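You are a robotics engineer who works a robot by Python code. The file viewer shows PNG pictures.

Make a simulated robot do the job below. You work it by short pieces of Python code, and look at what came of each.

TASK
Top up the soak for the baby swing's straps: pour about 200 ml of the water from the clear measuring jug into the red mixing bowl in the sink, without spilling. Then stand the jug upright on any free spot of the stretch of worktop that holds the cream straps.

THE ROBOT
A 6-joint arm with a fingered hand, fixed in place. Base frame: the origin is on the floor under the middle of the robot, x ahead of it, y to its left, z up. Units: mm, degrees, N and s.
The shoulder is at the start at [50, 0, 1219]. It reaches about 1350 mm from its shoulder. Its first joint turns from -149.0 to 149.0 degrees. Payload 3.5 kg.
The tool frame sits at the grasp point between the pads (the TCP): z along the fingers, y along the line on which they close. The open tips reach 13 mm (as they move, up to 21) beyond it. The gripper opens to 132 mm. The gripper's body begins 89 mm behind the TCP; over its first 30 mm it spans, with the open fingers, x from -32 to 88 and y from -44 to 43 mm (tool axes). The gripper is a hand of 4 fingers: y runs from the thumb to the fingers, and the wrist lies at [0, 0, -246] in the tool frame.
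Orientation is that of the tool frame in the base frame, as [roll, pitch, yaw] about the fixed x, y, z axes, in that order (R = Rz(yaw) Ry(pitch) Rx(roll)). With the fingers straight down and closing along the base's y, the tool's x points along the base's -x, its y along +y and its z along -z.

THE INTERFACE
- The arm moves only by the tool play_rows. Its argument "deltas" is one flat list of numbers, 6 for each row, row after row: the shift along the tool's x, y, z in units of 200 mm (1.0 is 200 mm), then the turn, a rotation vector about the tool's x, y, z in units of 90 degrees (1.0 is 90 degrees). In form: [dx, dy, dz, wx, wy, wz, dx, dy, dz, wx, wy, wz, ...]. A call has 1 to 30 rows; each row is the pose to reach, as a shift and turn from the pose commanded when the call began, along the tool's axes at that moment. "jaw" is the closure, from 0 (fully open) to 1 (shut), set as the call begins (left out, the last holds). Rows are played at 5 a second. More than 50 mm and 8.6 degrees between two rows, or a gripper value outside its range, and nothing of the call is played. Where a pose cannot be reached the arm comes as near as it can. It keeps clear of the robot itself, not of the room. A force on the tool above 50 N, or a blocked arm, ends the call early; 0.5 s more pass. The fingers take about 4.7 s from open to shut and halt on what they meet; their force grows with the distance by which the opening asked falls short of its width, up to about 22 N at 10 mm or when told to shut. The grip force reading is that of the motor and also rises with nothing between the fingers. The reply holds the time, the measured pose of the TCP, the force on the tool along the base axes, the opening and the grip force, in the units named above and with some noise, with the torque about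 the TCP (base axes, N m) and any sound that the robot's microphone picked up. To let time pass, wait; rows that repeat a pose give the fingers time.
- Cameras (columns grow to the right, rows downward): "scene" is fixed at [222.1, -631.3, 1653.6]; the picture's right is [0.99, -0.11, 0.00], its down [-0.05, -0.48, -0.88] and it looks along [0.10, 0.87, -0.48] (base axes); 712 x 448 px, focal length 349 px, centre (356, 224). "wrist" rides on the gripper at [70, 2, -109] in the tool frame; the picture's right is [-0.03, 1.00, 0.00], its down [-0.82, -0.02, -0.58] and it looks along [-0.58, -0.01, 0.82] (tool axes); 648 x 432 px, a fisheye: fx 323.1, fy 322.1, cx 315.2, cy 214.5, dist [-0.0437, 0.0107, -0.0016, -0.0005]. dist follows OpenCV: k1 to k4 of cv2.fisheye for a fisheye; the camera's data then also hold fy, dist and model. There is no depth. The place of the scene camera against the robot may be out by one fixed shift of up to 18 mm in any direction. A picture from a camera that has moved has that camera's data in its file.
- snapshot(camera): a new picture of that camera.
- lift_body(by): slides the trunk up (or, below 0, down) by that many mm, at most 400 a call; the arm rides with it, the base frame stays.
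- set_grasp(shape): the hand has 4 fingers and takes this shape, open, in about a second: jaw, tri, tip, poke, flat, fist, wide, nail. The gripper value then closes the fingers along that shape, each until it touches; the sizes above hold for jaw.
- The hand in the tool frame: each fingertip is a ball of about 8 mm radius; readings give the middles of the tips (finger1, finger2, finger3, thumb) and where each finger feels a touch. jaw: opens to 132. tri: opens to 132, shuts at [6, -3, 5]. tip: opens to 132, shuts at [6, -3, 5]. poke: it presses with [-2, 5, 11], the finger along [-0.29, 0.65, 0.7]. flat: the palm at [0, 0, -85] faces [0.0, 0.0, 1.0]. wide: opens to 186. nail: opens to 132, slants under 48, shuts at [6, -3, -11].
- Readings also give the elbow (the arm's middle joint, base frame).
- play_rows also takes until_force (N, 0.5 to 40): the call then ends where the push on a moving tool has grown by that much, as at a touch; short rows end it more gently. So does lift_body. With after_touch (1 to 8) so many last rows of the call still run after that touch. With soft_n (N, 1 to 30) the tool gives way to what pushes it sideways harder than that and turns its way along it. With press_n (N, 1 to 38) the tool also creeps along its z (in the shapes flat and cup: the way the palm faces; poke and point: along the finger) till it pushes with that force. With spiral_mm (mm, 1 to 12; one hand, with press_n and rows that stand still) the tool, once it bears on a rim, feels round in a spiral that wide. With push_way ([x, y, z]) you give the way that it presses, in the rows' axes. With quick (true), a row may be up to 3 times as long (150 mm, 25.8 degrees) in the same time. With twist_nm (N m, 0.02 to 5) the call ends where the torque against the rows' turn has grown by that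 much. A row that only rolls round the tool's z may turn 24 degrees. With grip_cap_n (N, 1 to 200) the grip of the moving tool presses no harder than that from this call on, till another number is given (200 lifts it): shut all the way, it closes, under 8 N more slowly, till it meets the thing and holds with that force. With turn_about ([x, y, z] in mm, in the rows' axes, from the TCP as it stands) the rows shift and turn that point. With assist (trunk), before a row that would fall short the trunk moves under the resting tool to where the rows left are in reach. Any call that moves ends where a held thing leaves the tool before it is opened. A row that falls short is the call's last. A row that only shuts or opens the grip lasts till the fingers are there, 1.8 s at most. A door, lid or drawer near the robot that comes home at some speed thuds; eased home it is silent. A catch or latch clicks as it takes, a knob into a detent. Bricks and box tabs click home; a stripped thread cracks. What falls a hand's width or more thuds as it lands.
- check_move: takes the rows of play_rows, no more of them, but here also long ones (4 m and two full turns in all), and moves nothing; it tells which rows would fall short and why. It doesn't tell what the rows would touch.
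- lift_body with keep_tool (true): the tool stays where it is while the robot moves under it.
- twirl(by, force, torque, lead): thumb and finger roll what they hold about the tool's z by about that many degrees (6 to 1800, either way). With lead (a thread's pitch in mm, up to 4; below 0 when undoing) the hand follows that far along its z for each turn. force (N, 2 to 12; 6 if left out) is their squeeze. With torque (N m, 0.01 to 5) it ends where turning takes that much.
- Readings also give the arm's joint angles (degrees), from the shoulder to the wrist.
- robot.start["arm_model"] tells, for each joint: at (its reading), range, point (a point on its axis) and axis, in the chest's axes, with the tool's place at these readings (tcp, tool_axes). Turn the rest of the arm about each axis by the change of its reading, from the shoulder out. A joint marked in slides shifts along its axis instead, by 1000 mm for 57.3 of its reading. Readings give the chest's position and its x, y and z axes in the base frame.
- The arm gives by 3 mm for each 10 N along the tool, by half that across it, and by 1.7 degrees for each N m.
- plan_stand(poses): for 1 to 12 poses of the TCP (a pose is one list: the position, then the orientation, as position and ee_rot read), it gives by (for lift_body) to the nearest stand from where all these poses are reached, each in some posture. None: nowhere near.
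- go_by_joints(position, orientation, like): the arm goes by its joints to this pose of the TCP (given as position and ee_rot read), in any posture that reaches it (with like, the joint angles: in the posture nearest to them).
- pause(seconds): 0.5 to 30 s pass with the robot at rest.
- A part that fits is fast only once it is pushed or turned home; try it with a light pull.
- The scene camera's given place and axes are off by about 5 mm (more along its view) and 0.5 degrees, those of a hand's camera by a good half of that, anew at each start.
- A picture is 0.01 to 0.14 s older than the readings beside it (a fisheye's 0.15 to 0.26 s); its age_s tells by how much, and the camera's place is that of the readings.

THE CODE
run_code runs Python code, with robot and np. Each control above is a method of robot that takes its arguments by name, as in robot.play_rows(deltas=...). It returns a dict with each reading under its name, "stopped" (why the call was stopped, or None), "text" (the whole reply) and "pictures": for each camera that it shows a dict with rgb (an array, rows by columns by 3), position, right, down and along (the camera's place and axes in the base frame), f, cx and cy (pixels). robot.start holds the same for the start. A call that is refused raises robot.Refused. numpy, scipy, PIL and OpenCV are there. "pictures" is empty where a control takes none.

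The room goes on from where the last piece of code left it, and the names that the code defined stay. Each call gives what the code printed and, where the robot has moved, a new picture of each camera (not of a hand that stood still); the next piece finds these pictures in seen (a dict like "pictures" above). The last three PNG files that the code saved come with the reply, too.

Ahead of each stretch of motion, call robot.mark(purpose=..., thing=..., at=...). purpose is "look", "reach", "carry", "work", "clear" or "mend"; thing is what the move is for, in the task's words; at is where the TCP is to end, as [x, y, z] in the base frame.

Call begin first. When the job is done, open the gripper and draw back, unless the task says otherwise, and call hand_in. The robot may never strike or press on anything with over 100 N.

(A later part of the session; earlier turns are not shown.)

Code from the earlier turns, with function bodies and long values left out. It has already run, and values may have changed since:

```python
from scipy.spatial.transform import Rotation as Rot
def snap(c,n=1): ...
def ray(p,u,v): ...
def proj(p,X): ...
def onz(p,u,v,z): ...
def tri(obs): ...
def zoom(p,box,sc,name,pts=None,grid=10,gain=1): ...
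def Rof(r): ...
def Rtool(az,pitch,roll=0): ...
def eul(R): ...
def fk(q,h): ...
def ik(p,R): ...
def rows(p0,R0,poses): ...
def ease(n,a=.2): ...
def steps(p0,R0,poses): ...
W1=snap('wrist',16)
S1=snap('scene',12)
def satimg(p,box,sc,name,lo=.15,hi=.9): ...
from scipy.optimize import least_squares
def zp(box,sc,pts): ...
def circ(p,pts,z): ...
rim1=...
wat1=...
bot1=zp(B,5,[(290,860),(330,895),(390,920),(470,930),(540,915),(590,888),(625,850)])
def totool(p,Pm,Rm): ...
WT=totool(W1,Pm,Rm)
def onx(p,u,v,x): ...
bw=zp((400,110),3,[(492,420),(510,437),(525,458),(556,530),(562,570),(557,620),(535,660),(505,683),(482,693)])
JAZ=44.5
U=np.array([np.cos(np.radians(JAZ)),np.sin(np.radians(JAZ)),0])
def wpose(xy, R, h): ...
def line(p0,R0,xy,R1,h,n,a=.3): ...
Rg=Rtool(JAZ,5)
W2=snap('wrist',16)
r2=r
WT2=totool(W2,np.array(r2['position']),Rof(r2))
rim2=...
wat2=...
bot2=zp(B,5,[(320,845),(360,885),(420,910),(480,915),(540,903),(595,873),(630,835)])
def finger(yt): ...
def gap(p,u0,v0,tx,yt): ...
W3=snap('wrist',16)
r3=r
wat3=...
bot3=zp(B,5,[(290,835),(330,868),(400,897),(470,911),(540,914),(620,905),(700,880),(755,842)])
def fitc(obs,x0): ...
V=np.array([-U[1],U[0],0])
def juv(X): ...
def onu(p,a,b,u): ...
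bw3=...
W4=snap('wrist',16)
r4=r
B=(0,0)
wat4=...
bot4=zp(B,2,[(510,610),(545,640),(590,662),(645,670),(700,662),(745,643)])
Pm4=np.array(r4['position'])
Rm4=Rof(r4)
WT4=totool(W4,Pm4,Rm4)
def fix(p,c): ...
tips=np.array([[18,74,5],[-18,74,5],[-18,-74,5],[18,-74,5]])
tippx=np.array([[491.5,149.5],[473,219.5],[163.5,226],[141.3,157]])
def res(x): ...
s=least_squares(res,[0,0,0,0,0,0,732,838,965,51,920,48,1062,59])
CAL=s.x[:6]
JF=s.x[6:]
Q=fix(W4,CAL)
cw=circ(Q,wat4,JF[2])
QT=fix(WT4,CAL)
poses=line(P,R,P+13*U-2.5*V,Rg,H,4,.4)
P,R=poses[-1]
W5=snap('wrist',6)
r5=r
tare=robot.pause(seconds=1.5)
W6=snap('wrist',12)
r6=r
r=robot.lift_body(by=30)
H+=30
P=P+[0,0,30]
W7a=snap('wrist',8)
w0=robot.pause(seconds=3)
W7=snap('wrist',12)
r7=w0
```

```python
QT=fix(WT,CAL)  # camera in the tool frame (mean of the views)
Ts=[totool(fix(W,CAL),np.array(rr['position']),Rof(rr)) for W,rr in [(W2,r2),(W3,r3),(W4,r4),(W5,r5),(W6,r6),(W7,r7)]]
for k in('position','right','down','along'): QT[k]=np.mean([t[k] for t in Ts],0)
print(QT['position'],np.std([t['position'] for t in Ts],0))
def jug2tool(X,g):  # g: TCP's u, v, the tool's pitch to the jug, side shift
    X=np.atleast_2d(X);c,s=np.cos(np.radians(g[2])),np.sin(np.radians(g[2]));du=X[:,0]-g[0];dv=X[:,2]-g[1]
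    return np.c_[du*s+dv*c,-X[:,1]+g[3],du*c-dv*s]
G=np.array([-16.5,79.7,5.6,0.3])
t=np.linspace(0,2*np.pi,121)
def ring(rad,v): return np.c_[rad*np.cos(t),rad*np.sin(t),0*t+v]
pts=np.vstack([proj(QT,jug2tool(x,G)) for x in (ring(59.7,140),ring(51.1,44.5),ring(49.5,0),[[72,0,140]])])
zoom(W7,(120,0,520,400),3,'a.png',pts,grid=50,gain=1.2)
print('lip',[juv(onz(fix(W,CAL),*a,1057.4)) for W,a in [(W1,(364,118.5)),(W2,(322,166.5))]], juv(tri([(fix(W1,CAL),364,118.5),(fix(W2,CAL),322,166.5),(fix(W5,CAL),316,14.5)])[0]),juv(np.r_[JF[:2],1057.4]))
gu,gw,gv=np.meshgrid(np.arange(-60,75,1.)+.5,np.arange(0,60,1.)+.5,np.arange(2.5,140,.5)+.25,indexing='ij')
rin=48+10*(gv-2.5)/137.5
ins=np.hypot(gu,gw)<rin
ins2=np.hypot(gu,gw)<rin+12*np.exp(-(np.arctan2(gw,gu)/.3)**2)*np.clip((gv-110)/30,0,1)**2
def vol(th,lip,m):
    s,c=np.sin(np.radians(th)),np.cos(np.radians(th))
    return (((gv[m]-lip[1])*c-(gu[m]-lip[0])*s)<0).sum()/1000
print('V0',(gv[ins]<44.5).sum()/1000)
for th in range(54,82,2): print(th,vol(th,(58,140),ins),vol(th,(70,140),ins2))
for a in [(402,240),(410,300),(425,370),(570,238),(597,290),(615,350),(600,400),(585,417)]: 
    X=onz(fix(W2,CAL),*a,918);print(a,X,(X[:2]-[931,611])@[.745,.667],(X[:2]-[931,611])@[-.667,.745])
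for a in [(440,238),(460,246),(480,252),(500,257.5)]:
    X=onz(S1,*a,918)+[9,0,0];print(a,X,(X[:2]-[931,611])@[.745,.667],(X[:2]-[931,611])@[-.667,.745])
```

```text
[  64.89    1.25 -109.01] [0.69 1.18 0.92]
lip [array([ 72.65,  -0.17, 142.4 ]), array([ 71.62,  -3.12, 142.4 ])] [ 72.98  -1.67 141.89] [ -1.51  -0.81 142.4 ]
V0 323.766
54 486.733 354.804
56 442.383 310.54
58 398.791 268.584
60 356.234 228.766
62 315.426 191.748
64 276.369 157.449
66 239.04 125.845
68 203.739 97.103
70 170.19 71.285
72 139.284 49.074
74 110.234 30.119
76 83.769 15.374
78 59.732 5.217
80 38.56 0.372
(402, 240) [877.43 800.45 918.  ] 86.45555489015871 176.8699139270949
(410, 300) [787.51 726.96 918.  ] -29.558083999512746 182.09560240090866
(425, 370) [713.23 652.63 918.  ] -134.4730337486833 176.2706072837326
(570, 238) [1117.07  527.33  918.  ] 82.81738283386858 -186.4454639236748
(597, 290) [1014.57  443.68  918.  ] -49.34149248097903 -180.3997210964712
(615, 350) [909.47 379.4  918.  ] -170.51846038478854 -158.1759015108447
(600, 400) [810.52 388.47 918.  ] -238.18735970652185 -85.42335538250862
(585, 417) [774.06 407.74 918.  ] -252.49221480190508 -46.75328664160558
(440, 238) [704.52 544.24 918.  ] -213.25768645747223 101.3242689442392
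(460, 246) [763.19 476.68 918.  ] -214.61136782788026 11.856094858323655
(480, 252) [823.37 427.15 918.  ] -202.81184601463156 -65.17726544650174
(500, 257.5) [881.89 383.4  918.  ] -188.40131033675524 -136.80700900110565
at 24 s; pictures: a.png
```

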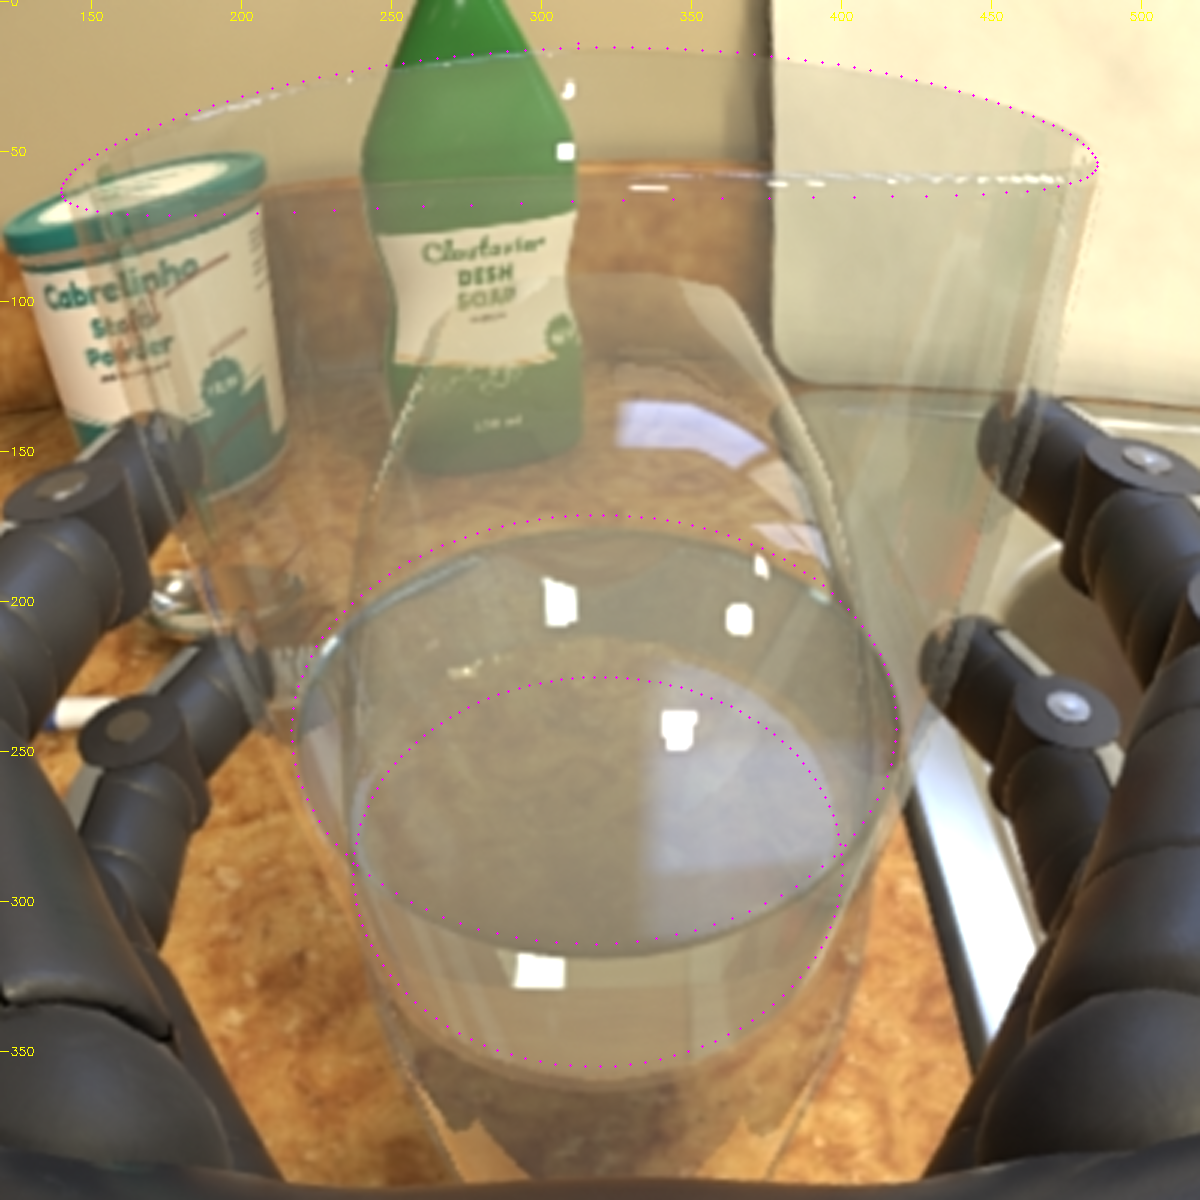

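```python
BOWL=np.array([930.5,612.,888.]);PAZ=35.5
UP=np.array([np.cos(np.radians(PAZ)),np.sin(np.radians(PAZ)),0])
LIPT=jug2tool([[72,0,140]],G)[0];LIPXY=BOWL-14*UP
def lippose(xy,az,th,h):
    RR=Rtool(az,5+th);o=RR@LIPT
    return wpose(np.array(xy[:2])-o[:2],RR,h)
end=lippose(LIPXY,PAZ,42,H+185)
robot.mark(purpose='carry',thing='clear measuring jug',at=[float(x) for x in end[0]])
r=robot.lift_body(by=185);H+=185;P=P+[0,0,185];print(r['stopped'],r['position'],r['width'],r['force'])
assert r['stopped'] is None and r['width']>97
L0=P+R@LIPT
poses=[lippose(L0+(LIPXY-L0)*t,JAZ+(PAZ-JAZ)*t,42*t**1.6,H) for t in ease(24,.4)]
print(steps(P,R,poses))
for p in poses[::4]+poses[-1:]: print(ik(*p)[0],p[0]+p[1]@LIPT,p[0]+p[1]@jug2tool([[50,0,0]],G)[0])
c=robot.check_move(deltas=rows(P,R,poses))['text'];print(c)
assert c.startswith('every')
r=robot.play_rows(deltas=rows(P,R,poses));P,R=poses[-1];TH=42;print(P,eul(R));print(r['text'])
W8=snap('wrist',8);r8=r
Pm=np.array(r['position']);Rm=Rof(r);lip=Pm+Rm@LIPT;print(lip)
t=np.linspace(0,2*np.pi,121)
Q=fix(W8,CAL)
zoom(W8,(0,0,648,432),2,'a.png',np.vstack([proj(Q,ring(91,0)+BOWL),proj(Q,[[lip[0],lip[1],z] for z in np.arange(875,lip[2],5)])]),grid=50)
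S8=snap('scene',6);zoom(S8,(400,140,560,280),7,'b.png')
```

```text
None [718.6, 826.6, 1212.3] 100.5 [0.0, 0.0, -4.4]
(np.float64(25.18250381890567), np.float64(3.6618190751834625))
[-52.72   0.     9.76   9.76 -58.6   -9.64 148.96] [ 785.3   886.35 1274.32] [ 770.63  871.96 1134.1 ]
[-51.32   0.     9.41   9.41 -52.14  -9.64 142.53] [ 796.98  861.69 1269.1 ] [ 780.54  845.98 1129.22]
[-47.93   0.     8.65   8.65 -28.75 -12.46 119.33] [ 824.2   804.21 1239.86] [ 798.25  780.96 1102.49]
[-42.9    0.     7.98   7.98  -8.63 -22.35  99.32] [ 861.34  725.82 1174.7 ] [ 814.33  687.25 1046.69]
[-38.01   0.     8.08   8.08  -1.27 -35.77  91.57] [ 895.34  654.03 1098.29] [824.07 600.14 988.29]
[-35.19   0.     8.55   8.55   0.6  -44.85  89.15] [ 914.75  613.06 1051.56] [829.09 551.3  957.05]
[-34.57   0.     8.71   8.71   0.87 -47.01  88.73] [ 919.1   603.87 1041.1 ] [830.29 540.52 950.63]
every row is in reach
fingertips at the last pose, as now bent (base frame): [[880.0, 504.0, 1062.0], [856.0, 491.0, 1038.0], [790.0, 584.0, 1038.0], [810.0, 601.0, 1062.0]]
[ 832.42  542.41 1054.39] [180.  -43.   35.5]
time: 31.7
position: [831.1, 541.6, 1053.9]
ee_rot: [179.8, -43.0, 36.0]
force: [0.8, -1.1, -5.8]
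ft_torque: [0.04, -0.03, -0.01]
width: 100.5
grasp_force: 21.7
shape: jaw
fingertips: [[18.0, 60.2, 6.2], [-18.2, 56.6, 5.1], [-18.2, -57.5, 5.0], [18.2, -60.1, 4.4]]
touch: [[19.2, 55.3, 6.9], [-18.4, 51.3, 5.4], [-18.8, -51.9, 6.7], [18.7, -55.3, 5.6]]
joint angles: [-34.6, 0.0, 7.6, 9.7, 1.0, -47.0, 88.4]
elbow: [613.6, 388.3, 1234.8]
joints allow a turn about the tool's z of: [80.0, -260.0]
trunk travel left (down, up): [-899.0, 71.0]
chest position: [0.5, -0.5, 1235.1]
chest axes: [[1.0, 0.0, -0.0004], [0.0, 1.0, -0.0002], [0.0004, 0.0002, 1.0]]
[ 917.41  603.58 1040.61]
at 32 s; pictures: scene, wrist, a.png, b.png
```

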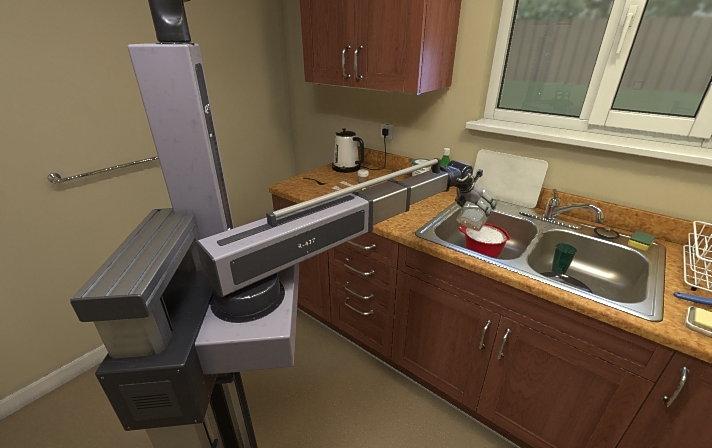

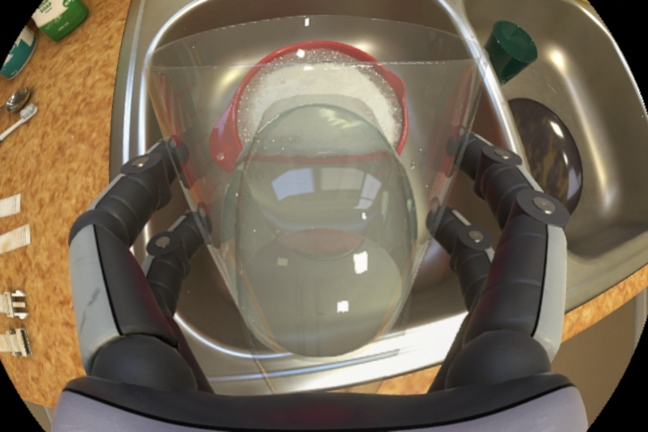

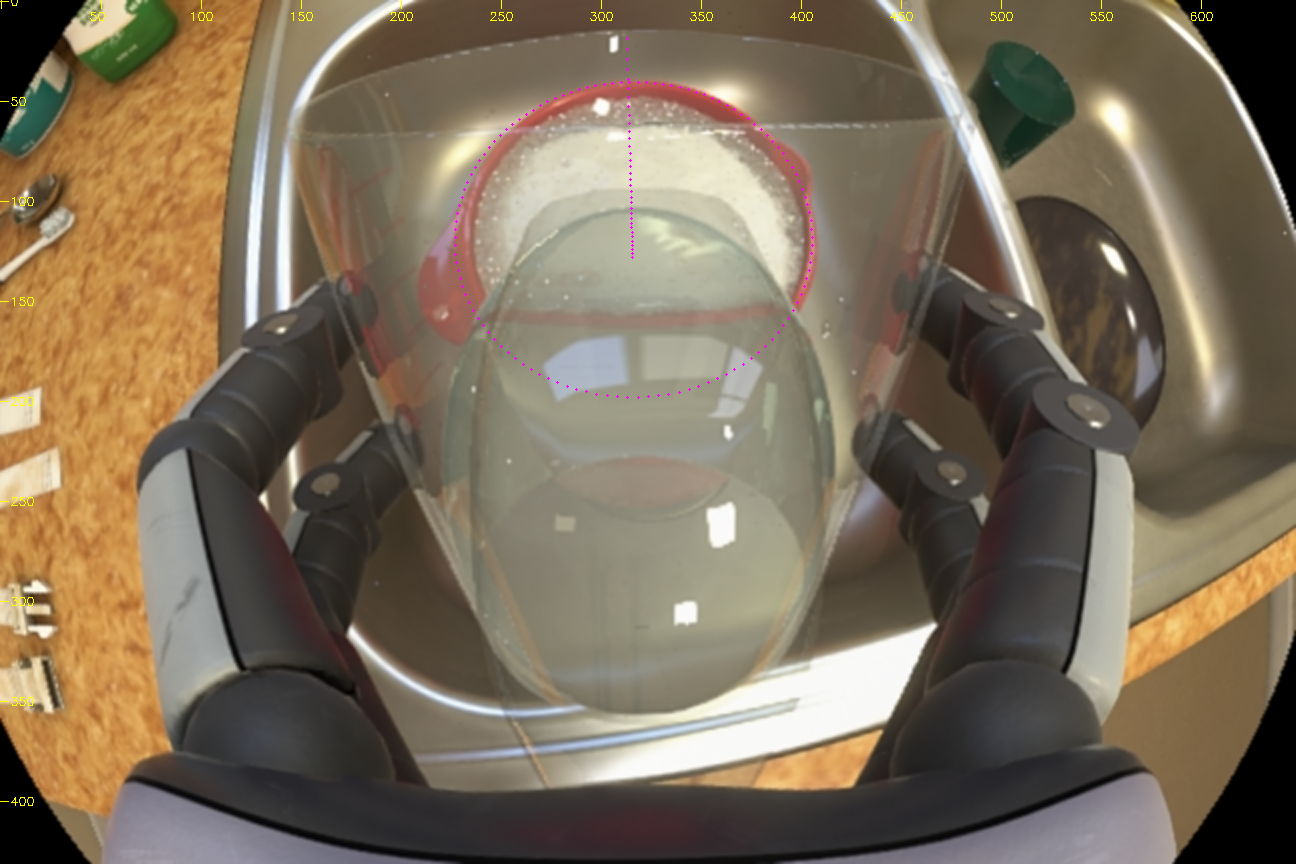

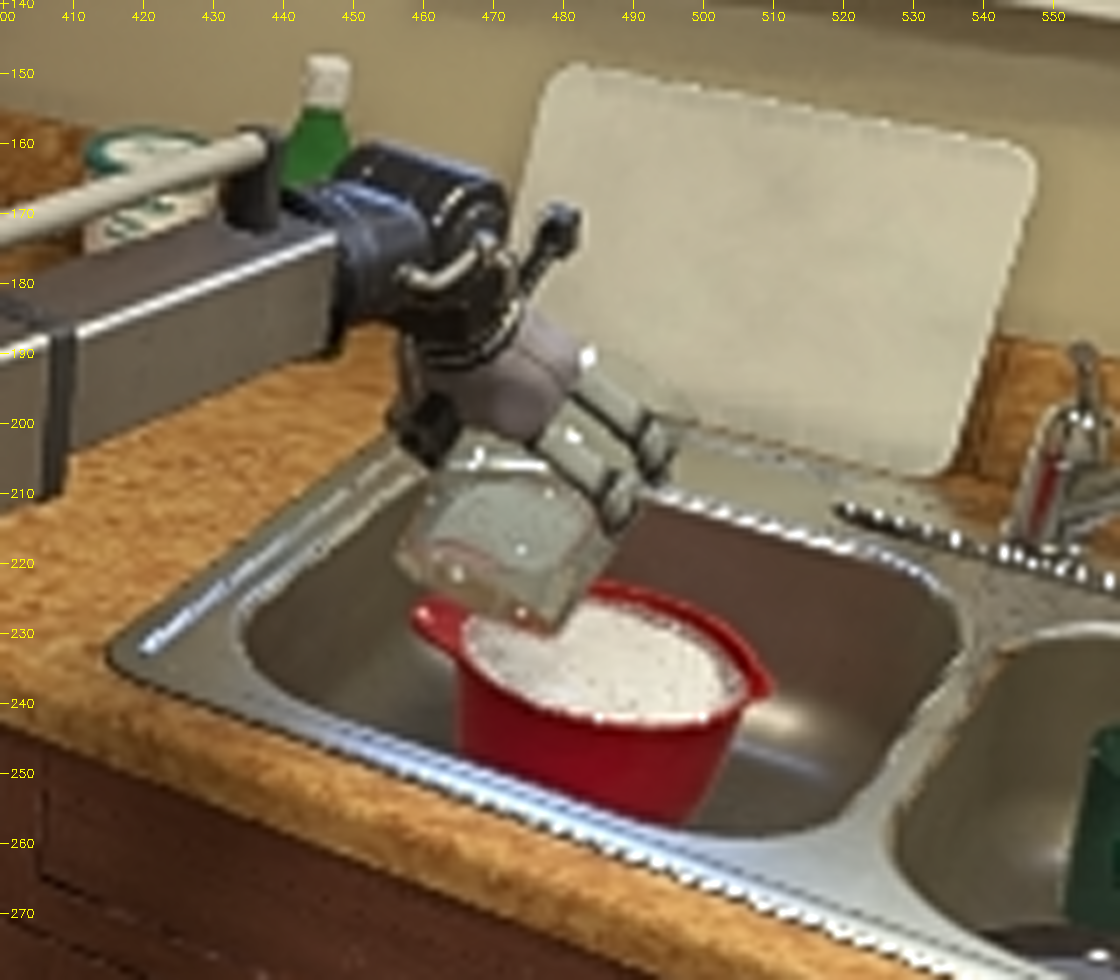

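```python
B=(120,0)
rim7=zp(B,3,[(200,115),(240,104),(350,77),(500,55),(800,66),(950,95),(1050,128),(1096,165),(1040,179),(900,182),(780,184),(600,176),(400,178),(200,195),(100,200),(66,190),(110,150)])
wat7=zp(B,3,[(300,730),(325,650),(400,590),(480,550),(600,529),(720,548),(820,595),(875,655),(897,730),(875,810),(800,890),(700,942),(600,956),(500,942),(400,895),(330,815)])
bot7=zp(B,3,[(420,1000),(480,1052),(540,1075),(600,1081),(660,1072),(720,1045),(770,1000)])
def cdist(C,pts):
    T=np.gradient(C,axis=0);T/=np.linalg.norm(T,axis=1)[:,None]+1e-9;o=[]
    for a in pts:
        j=np.linalg.norm(C-a,axis=1).argmin();d=C[j]-a;o.append(d[0]*T[j,1]-d[1]*T[j,0])
    return np.array(o)
t=np.linspace(0,2*np.pi,1441)
def j2t(X,g):
    X=np.atleast_2d(X)-[0,0,80];X=X@Rot.from_euler('x',g[4],degrees=True).as_matrix().T+[0,0,80];return jug2tool(X,g)
def f7(x):
    g=x[:5];Hj,rb,vw=x[5:];rw=rb+(59.6-rb)*vw/Hj-1.6
    return np.r_[cdist(proj(QT,j2t(ring(59.6,Hj),g)),rim7),cdist(proj(QT,j2t(ring(rw,vw),g)),wat7),cdist(proj(QT,j2t(ring(rb,0),g)),bot7),(rb-49.3)*2]
s=least_squares(f7,[*G,0,140,49.5,44.5]);print(s.x,np.std(s.fun));G7=s.x[:5];HJ,RB,VW=s.x[5:]
ri=lambda v:RB+(59.6-RB)*v/HJ-1.6
gu,gw,gv=np.meshgrid(np.arange(-60,60,1.)+.5,np.arange(0,60,1.)+.5,np.arange(2,HJ,.5)+.25,indexing='ij');m=np.hypot(gu,gw)<ri(gv);gu=gu[m];gv=gv[m]
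def volp(th,vf):  # vf: the water's height on the front wall
    return ((gv-vf)<(gu-ri(vf))*np.tan(np.radians(th))).sum()/1000
def outline(th,vf):
    k=np.tan(np.radians(th));sl=(59.6-RB)/HJ;v0=vf-ri(vf)*k
    v=(v0+ri(0)*np.cos(t)*k)/(1-sl*np.cos(t)*k);X=np.c_[ri(v)*np.cos(t),ri(v)*np.sin(t),v]
    b=v<2
    if b.any():
        uc=(2-v0)/k;hw=np.sqrt(max(ri(2)**2-uc**2,0));X[b]=np.c_[np.full(b.sum(),uc),np.linspace(hw,-hw,b.sum()),np.full(b.sum(),2)]
    return X
V0=np.trapezoid(np.pi*ri(np.linspace(2,VW))**2,np.linspace(2,VW))/1000;print('V0',V0)
B=(0,0)
wat8=zp(B,2,[(635,208),(580,218),(530,250),(490,310),(700,218),(750,255),(790,310),(640,714),(700,702),(580,704),(520,660),(760,655)])
G8=G7+[0,0,.9,0,0]
s=least_squares(lambda x:cdist(proj(QT,j2t(outline(*x),G8)),wat8),[42,90],diff_step=1e-3);print(s.x,s.fun,volp(*s.x))
zoom(W8,(120,0,520,400),3,'a.png',np.vstack([proj(QT,j2t(x[::10],G8)) for x in (outline(*s.x),ring(59.6,HJ))]),grid=50,gain=1.2)
```

```text
[-15.76  81.35   4.35   0.89   0.03 141.95  48.34  45.01] 1.496381673178618
V0 319.30465638677106
[41.52 91.32] [ 0.06  0.42 -0.12 -3.58  2.03  0.61 -0.65  4.19  4.13  4.89  2.79  1.53] 319.967
at 32 s; pictures: a.png
```

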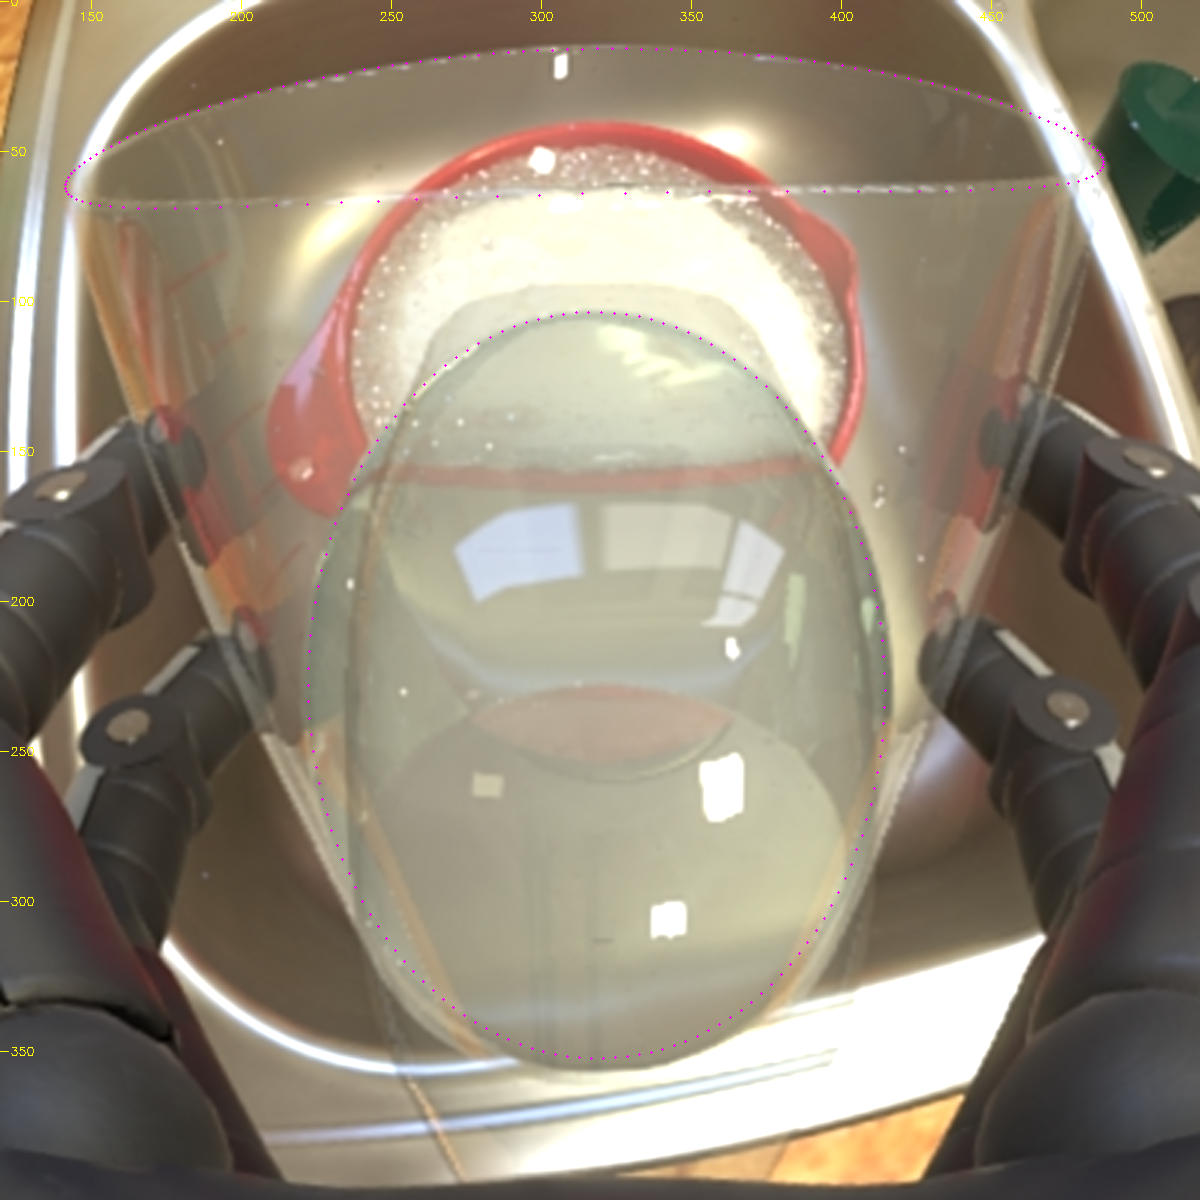

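```python
def tilt(ths):
    global P,R,TH,r
    poses=[lippose(LIPXY,PAZ,a,H) for a in ths]
    r=robot.play_rows(deltas=rows(P,R,poses));P,R=poses[-1];TH=ths[-1]
    print({k:r.get(k) for k in('stopped','time','position','ee_rot','force','mean force','width','sound')})
robot.mark(purpose='work',thing='water from the clear measuring jug into the red mixing bowl',at=[float(x) for x in lippose(LIPXY,PAZ,65,H)[0]])
tilt([42.6,44,46,48,50,51.8,53.3,54.6,55.8,57,58,59,60,61,62,63,63.8,64.5,65])
W9a=snap('wrist',1)
w=robot.pause(seconds=1.5);print(w['text'])
W9=snap('wrist',4)
zoom(W9a,(120,0,520,400),2,'a.png',grid=50,gain=1.1);zoom(W9,(120,0,520,400),3,'b.png',grid=50,gain=1.1)
S9=snap('scene',2);zoom(S9,(420,160,540,270),8,'c.png')
```

```text
{'stopped': None, 'time': 36.1, 'position': [842.3, 549.7, 1004.2], 'ee_rot': [-179.9, -19.9, 35.8], 'force': [0.5, 0.3, -4.6], 'mean force': None, 'width': 100.5, 'sound': None}
time: 37.7
position: [842.3, 549.7, 1004.2]
ee_rot: [-179.8, -19.9, 35.7]
force: [0.4, 0.5, -5.3]
mean force: [0.02, -0.1, -4.11]
ft_torque: [0.03, -0.03, 0.02]
width: 100.5
grasp_force: 21.6
shape: jaw
fingertips: [[18.0, 60.2, 6.2], [-18.2, 56.6, 5.1], [-17.6, -57.1, 6.0], [18.2, -60.1, 4.4]]
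touch: [[19.4, 55.5, 6.8], [-17.9, 51.9, 6.3], [-17.6, -51.9, 5.7], [19.1, -54.8, 5.7]]
joint angles: [-34.7, 0.0, 10.4, 12.5, 0.6, -70.0, 88.8]
elbow: [693.1, 445.5, 1235.8]
trunk travel left (down, up): [-899.0, 71.0]
chest position: [0.4, -0.6, 1235.6]
chest axes: [[1.0, 0.0, -0.0003], [0.0, 1.0, -0.0002], [0.0003, 0.0002, 1.0]]
at 38 s; pictures: scene, wrist, a.png, b.png, c.png
```

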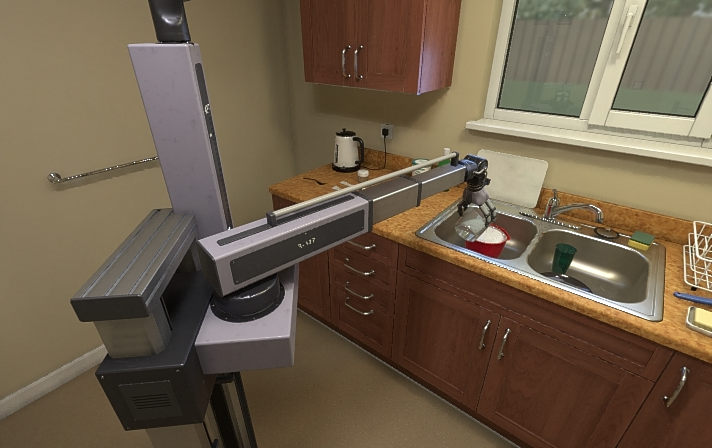

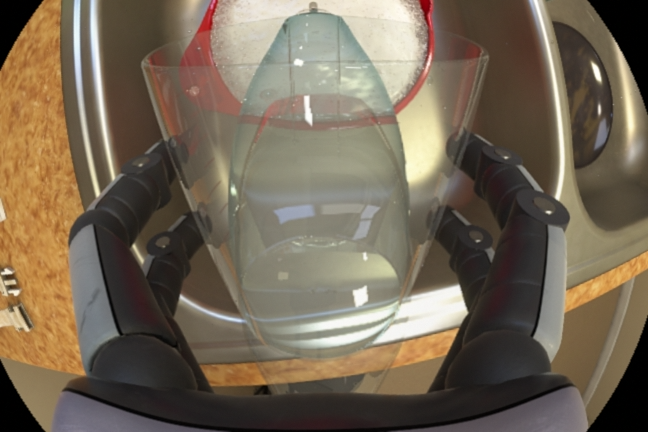

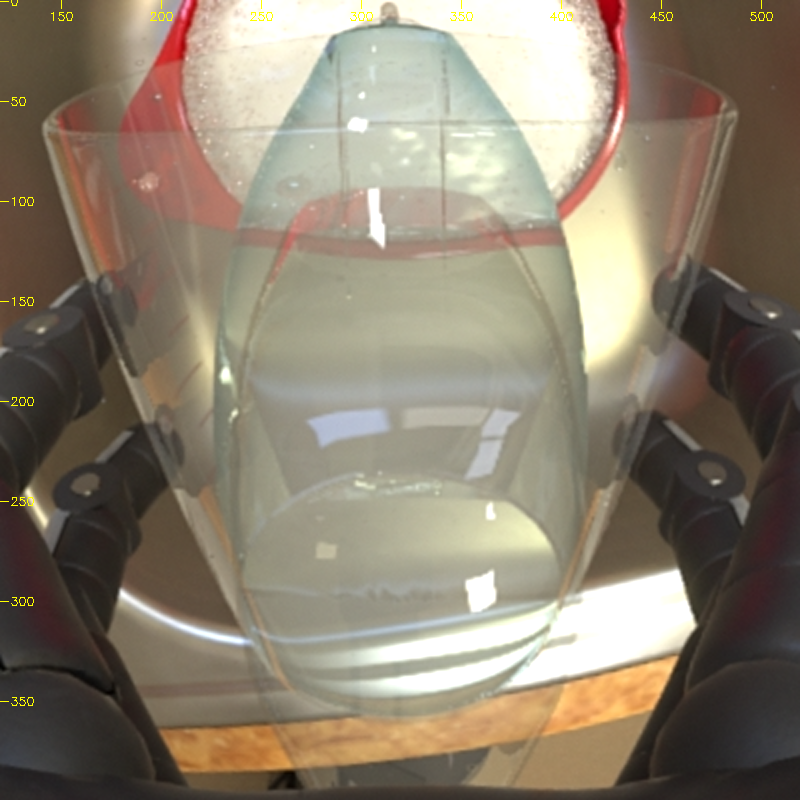

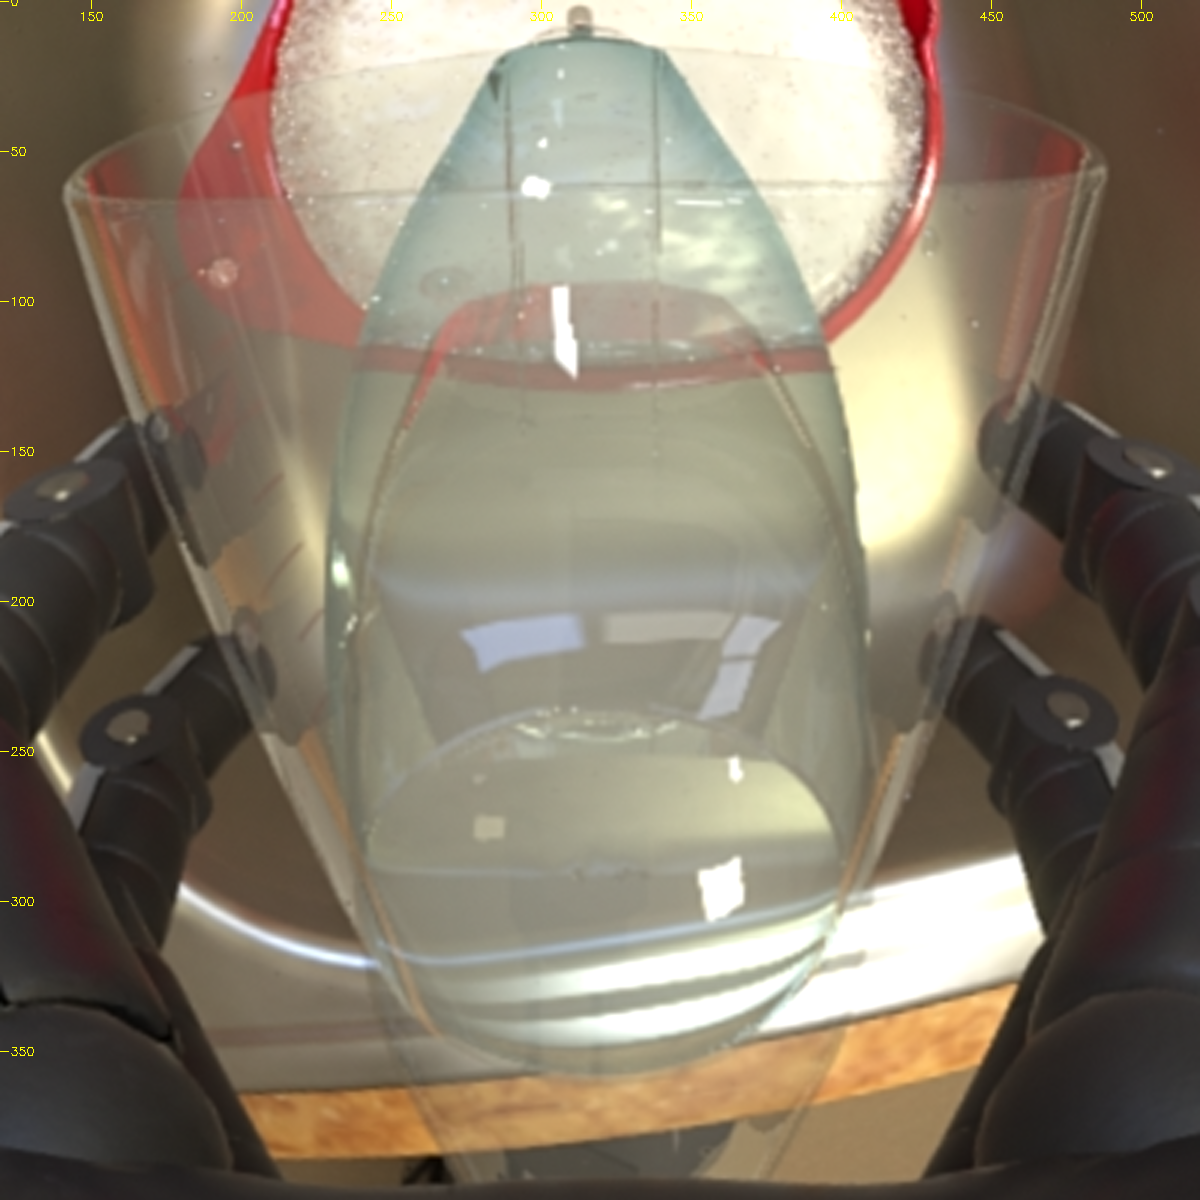

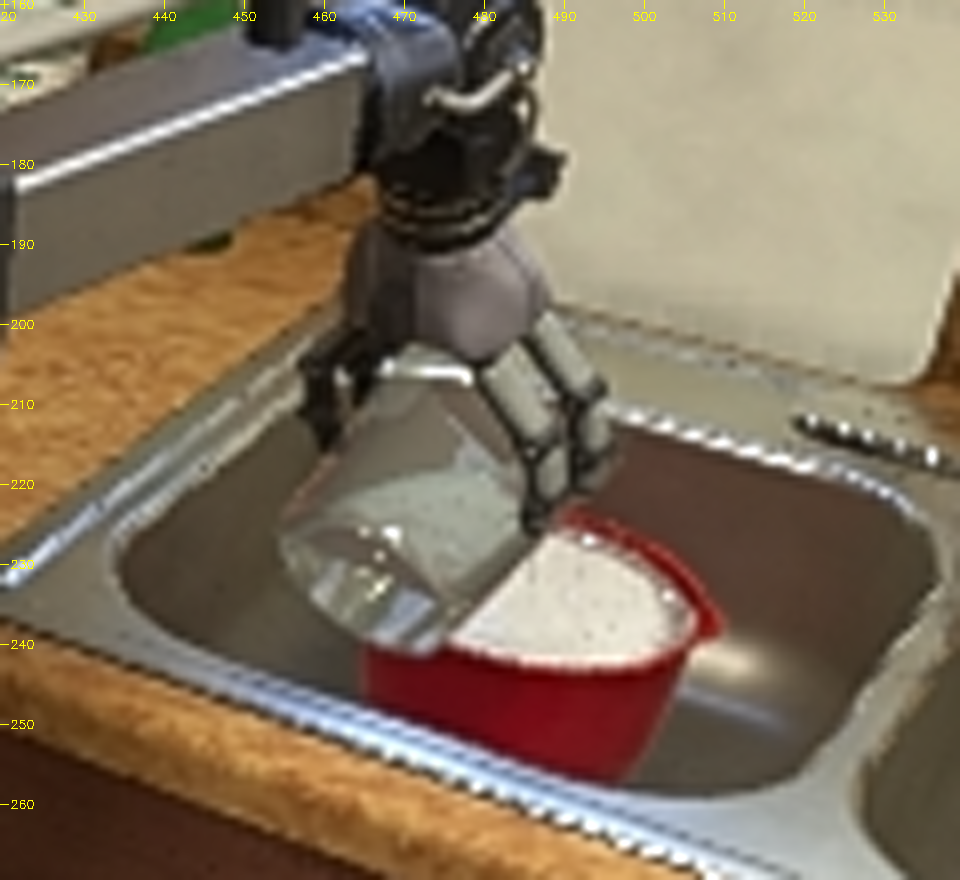

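```python
W10=snap('wrist',2)
zoom(W10,(120,0,520,400),3,'a.png',grid=50,gain=1.1)
B=(120,0)
wat9=zp(B,3,[(460,125),(425,190),(390,260),(362,345),(340,440),(326,570),(715,125),(752,190),(790,260),(825,345),(848,440),(866,570),(500,874),(600,873),(780,868)])
wat9a=zp(B,2,[(300,90),(275,140),(250,200),(228,290),(216,380),(500,90),(528,140),(555,200),(577,290),(586,380),(340,594),(400,594),(520,588)])
G9=G8+[0,0,.15,0,0]
for w_ in (wat9a,wat9):
    s=least_squares(lambda x:cdist(proj(QT,j2t(outline(*x),G9)),w_),[64.5,140],diff_step=1e-3);print(s.x,s.fun,volp(*s.x))
    s=least_squares(lambda x:cdist(proj(QT,j2t(outline(64.6,x[0]),G9)),w_),[140],diff_step=1e-3);print(s.x,s.fun,volp(64.6,*s.x))
zoom(W9,(120,0,520,400),3,'b.png',np.vstack([proj(QT,j2t(x[::10],G9)) for x in (outline(64.6,*s.x),ring(59.6,HJ))]),grid=50,gain=1.1)
for th in range(64,78):
    print(th,[round(((gv-HJ)<(gu-ul)*np.tan(np.radians(th))).sum()/1000) for ul in (55,58,61,64,67,70)])
```

```text
[ 63.73 141.38] [-2.23 -5.15 -4.74 -3.72 -0.96  4.52  3.07  3.96  3.8   3.68 -0.26  0.05 -0.76] 281.239
[143.42] [-3.95 -6.   -4.89 -3.27 -0.21  3.07  2.4   3.91  4.3   4.44  2.22  2.54  1.7 ] 273.855
[ 64.74 138.81] [ 1.43 -1.8  -1.36 -1.09  0.03  1.3   1.75 -1.5  -0.91  0.65  1.05  2.22 -0.4  -0.4   0.06] 250.594
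[138.53] [ 1.69 -1.67 -1.32 -1.13 -0.07  1.16  1.99 -1.38 -0.88  0.59  0.94  2.08 -0.8  -0.81 -0.34] 251.965
64 [314, 279, 245, 214, 186, 159]
65 [295, 260, 227, 196, 168, 142]
66 [275, 241, 208, 179, 151, 127]
67 [257, 222, 191, 162, 135, 112]
68 [238, 205, 174, 145, 120, 97]
69 [220, 187, 157, 130, 105, 84]
70 [203, 170, 141, 115, 91, 71]
71 [186, 154, 126, 100, 78, 59]
72 [170, 139, 111, 87, 66, 48]
73 [154, 124, 97, 74, 54, 38]
74 [139, 109, 83, 62, 44, 29]
75 [124, 95, 71, 50, 34, 21]
76 [110, 82, 59, 40, 25, 14]
77 [96, 70, 48, 30, 18, 9]
at 38 s; pictures: a.png, b.png
```

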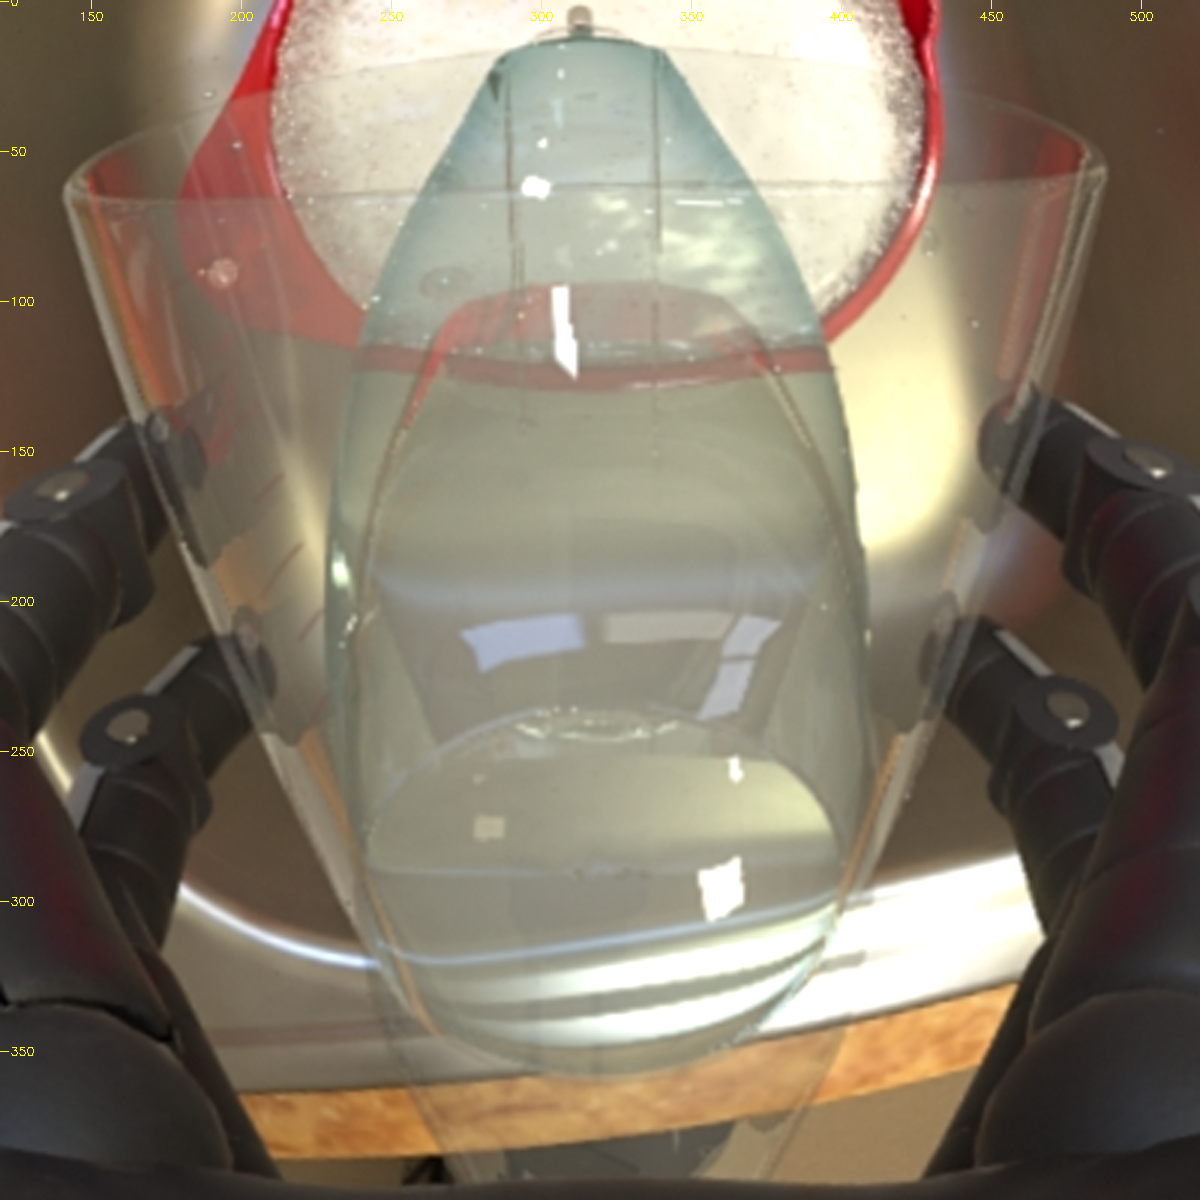

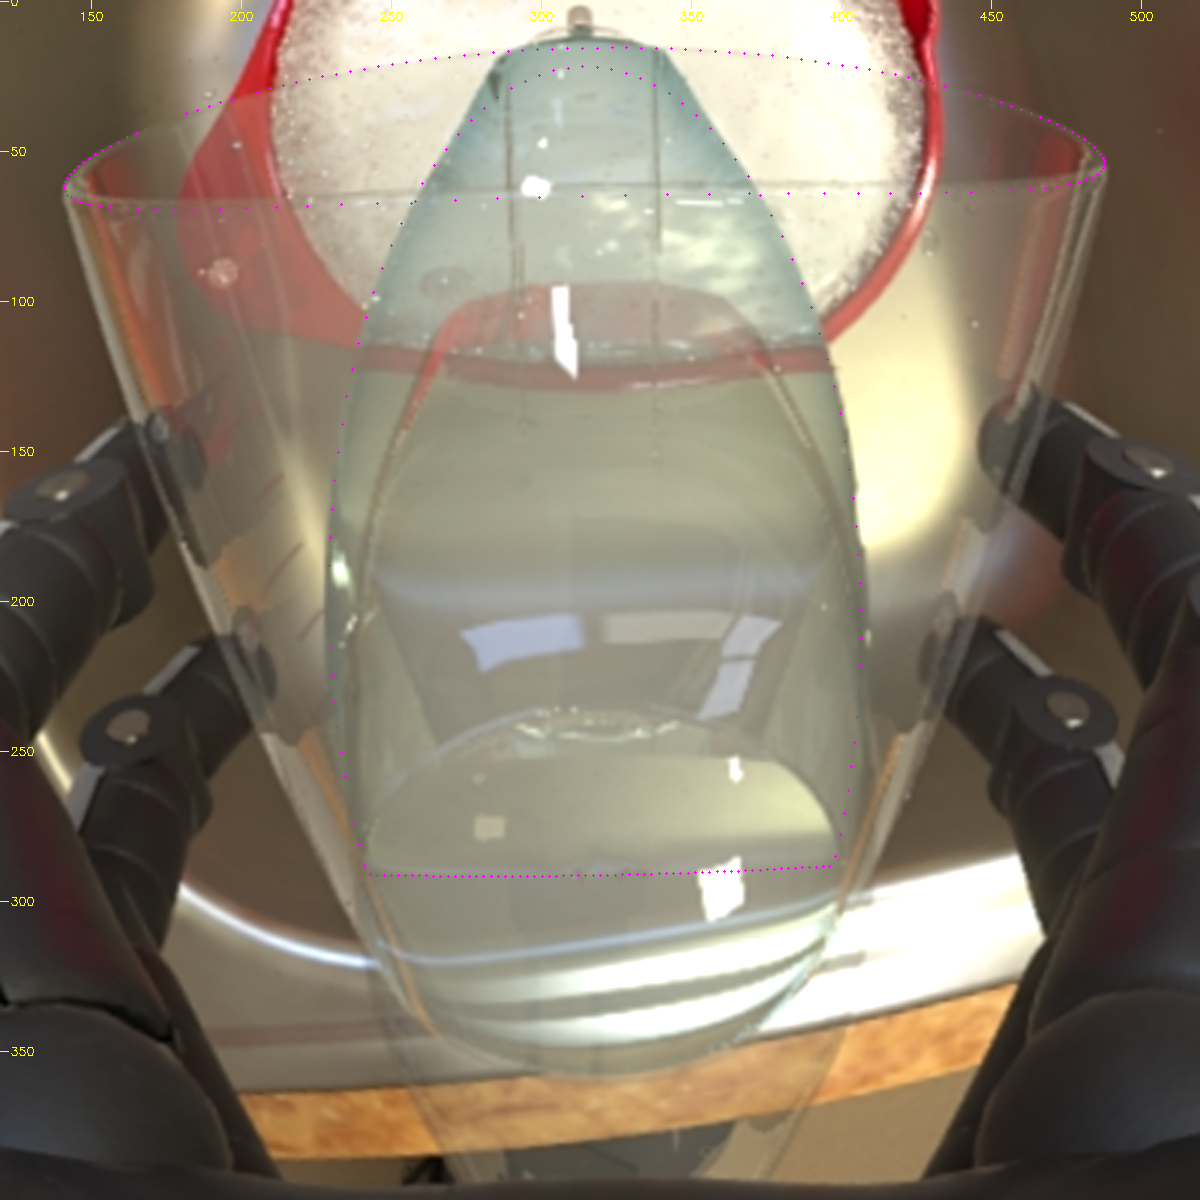

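```python
robot.mark(purpose='work',thing='water from the clear measuring jug into the red mixing bowl',at=[float(x) for x in lippose(LIPXY,PAZ,71.5,H)[0]])
tilt([float(x) for x in np.linspace(65,71.5,15)[1:]])
W11=snap('wrist',2)
from scipy.optimize import brentq
def marks(th,vs,g):
    o=[]
    for v in vs:
        vf=brentq(lambda x:volp(th,x)-v,5,200,xtol=.05);X=proj(QT,j2t(outline(th,vf),g));o.append(X[::12]);print(v,round(vf,1),'row of the back edge',X[720].round(1),'front',X[0].round(1))
    return np.vstack(o)
zoom(W11,(120,0,520,400),3,'a.png',grid=50,gain=1.1)
zoom(W11,(120,0,520,400),3,'b.png',marks(71.1,[120,150,180],G9),grid=50,gain=1.1)
```

```text
{'stopped': None, 'time': 41.0, 'position': [846.5, 555.1, 996.3], 'ee_rot': [179.7, -13.6, 35.8], 'force': [0.0, -0.7, -2.8], 'mean force': None, 'width': 100.5, 'sound': None}
120 128.8 row of the back edge [319.2 264.8] front [314.2  38.8]
150 140.9 row of the back edge [319.3 268.7] front [313.6  17.6]
180 151.8 row of the back edge [319.4 272.2] front [313.2  -1.3]
at 41 s; pictures: scene, wrist, a.png, b.png
```

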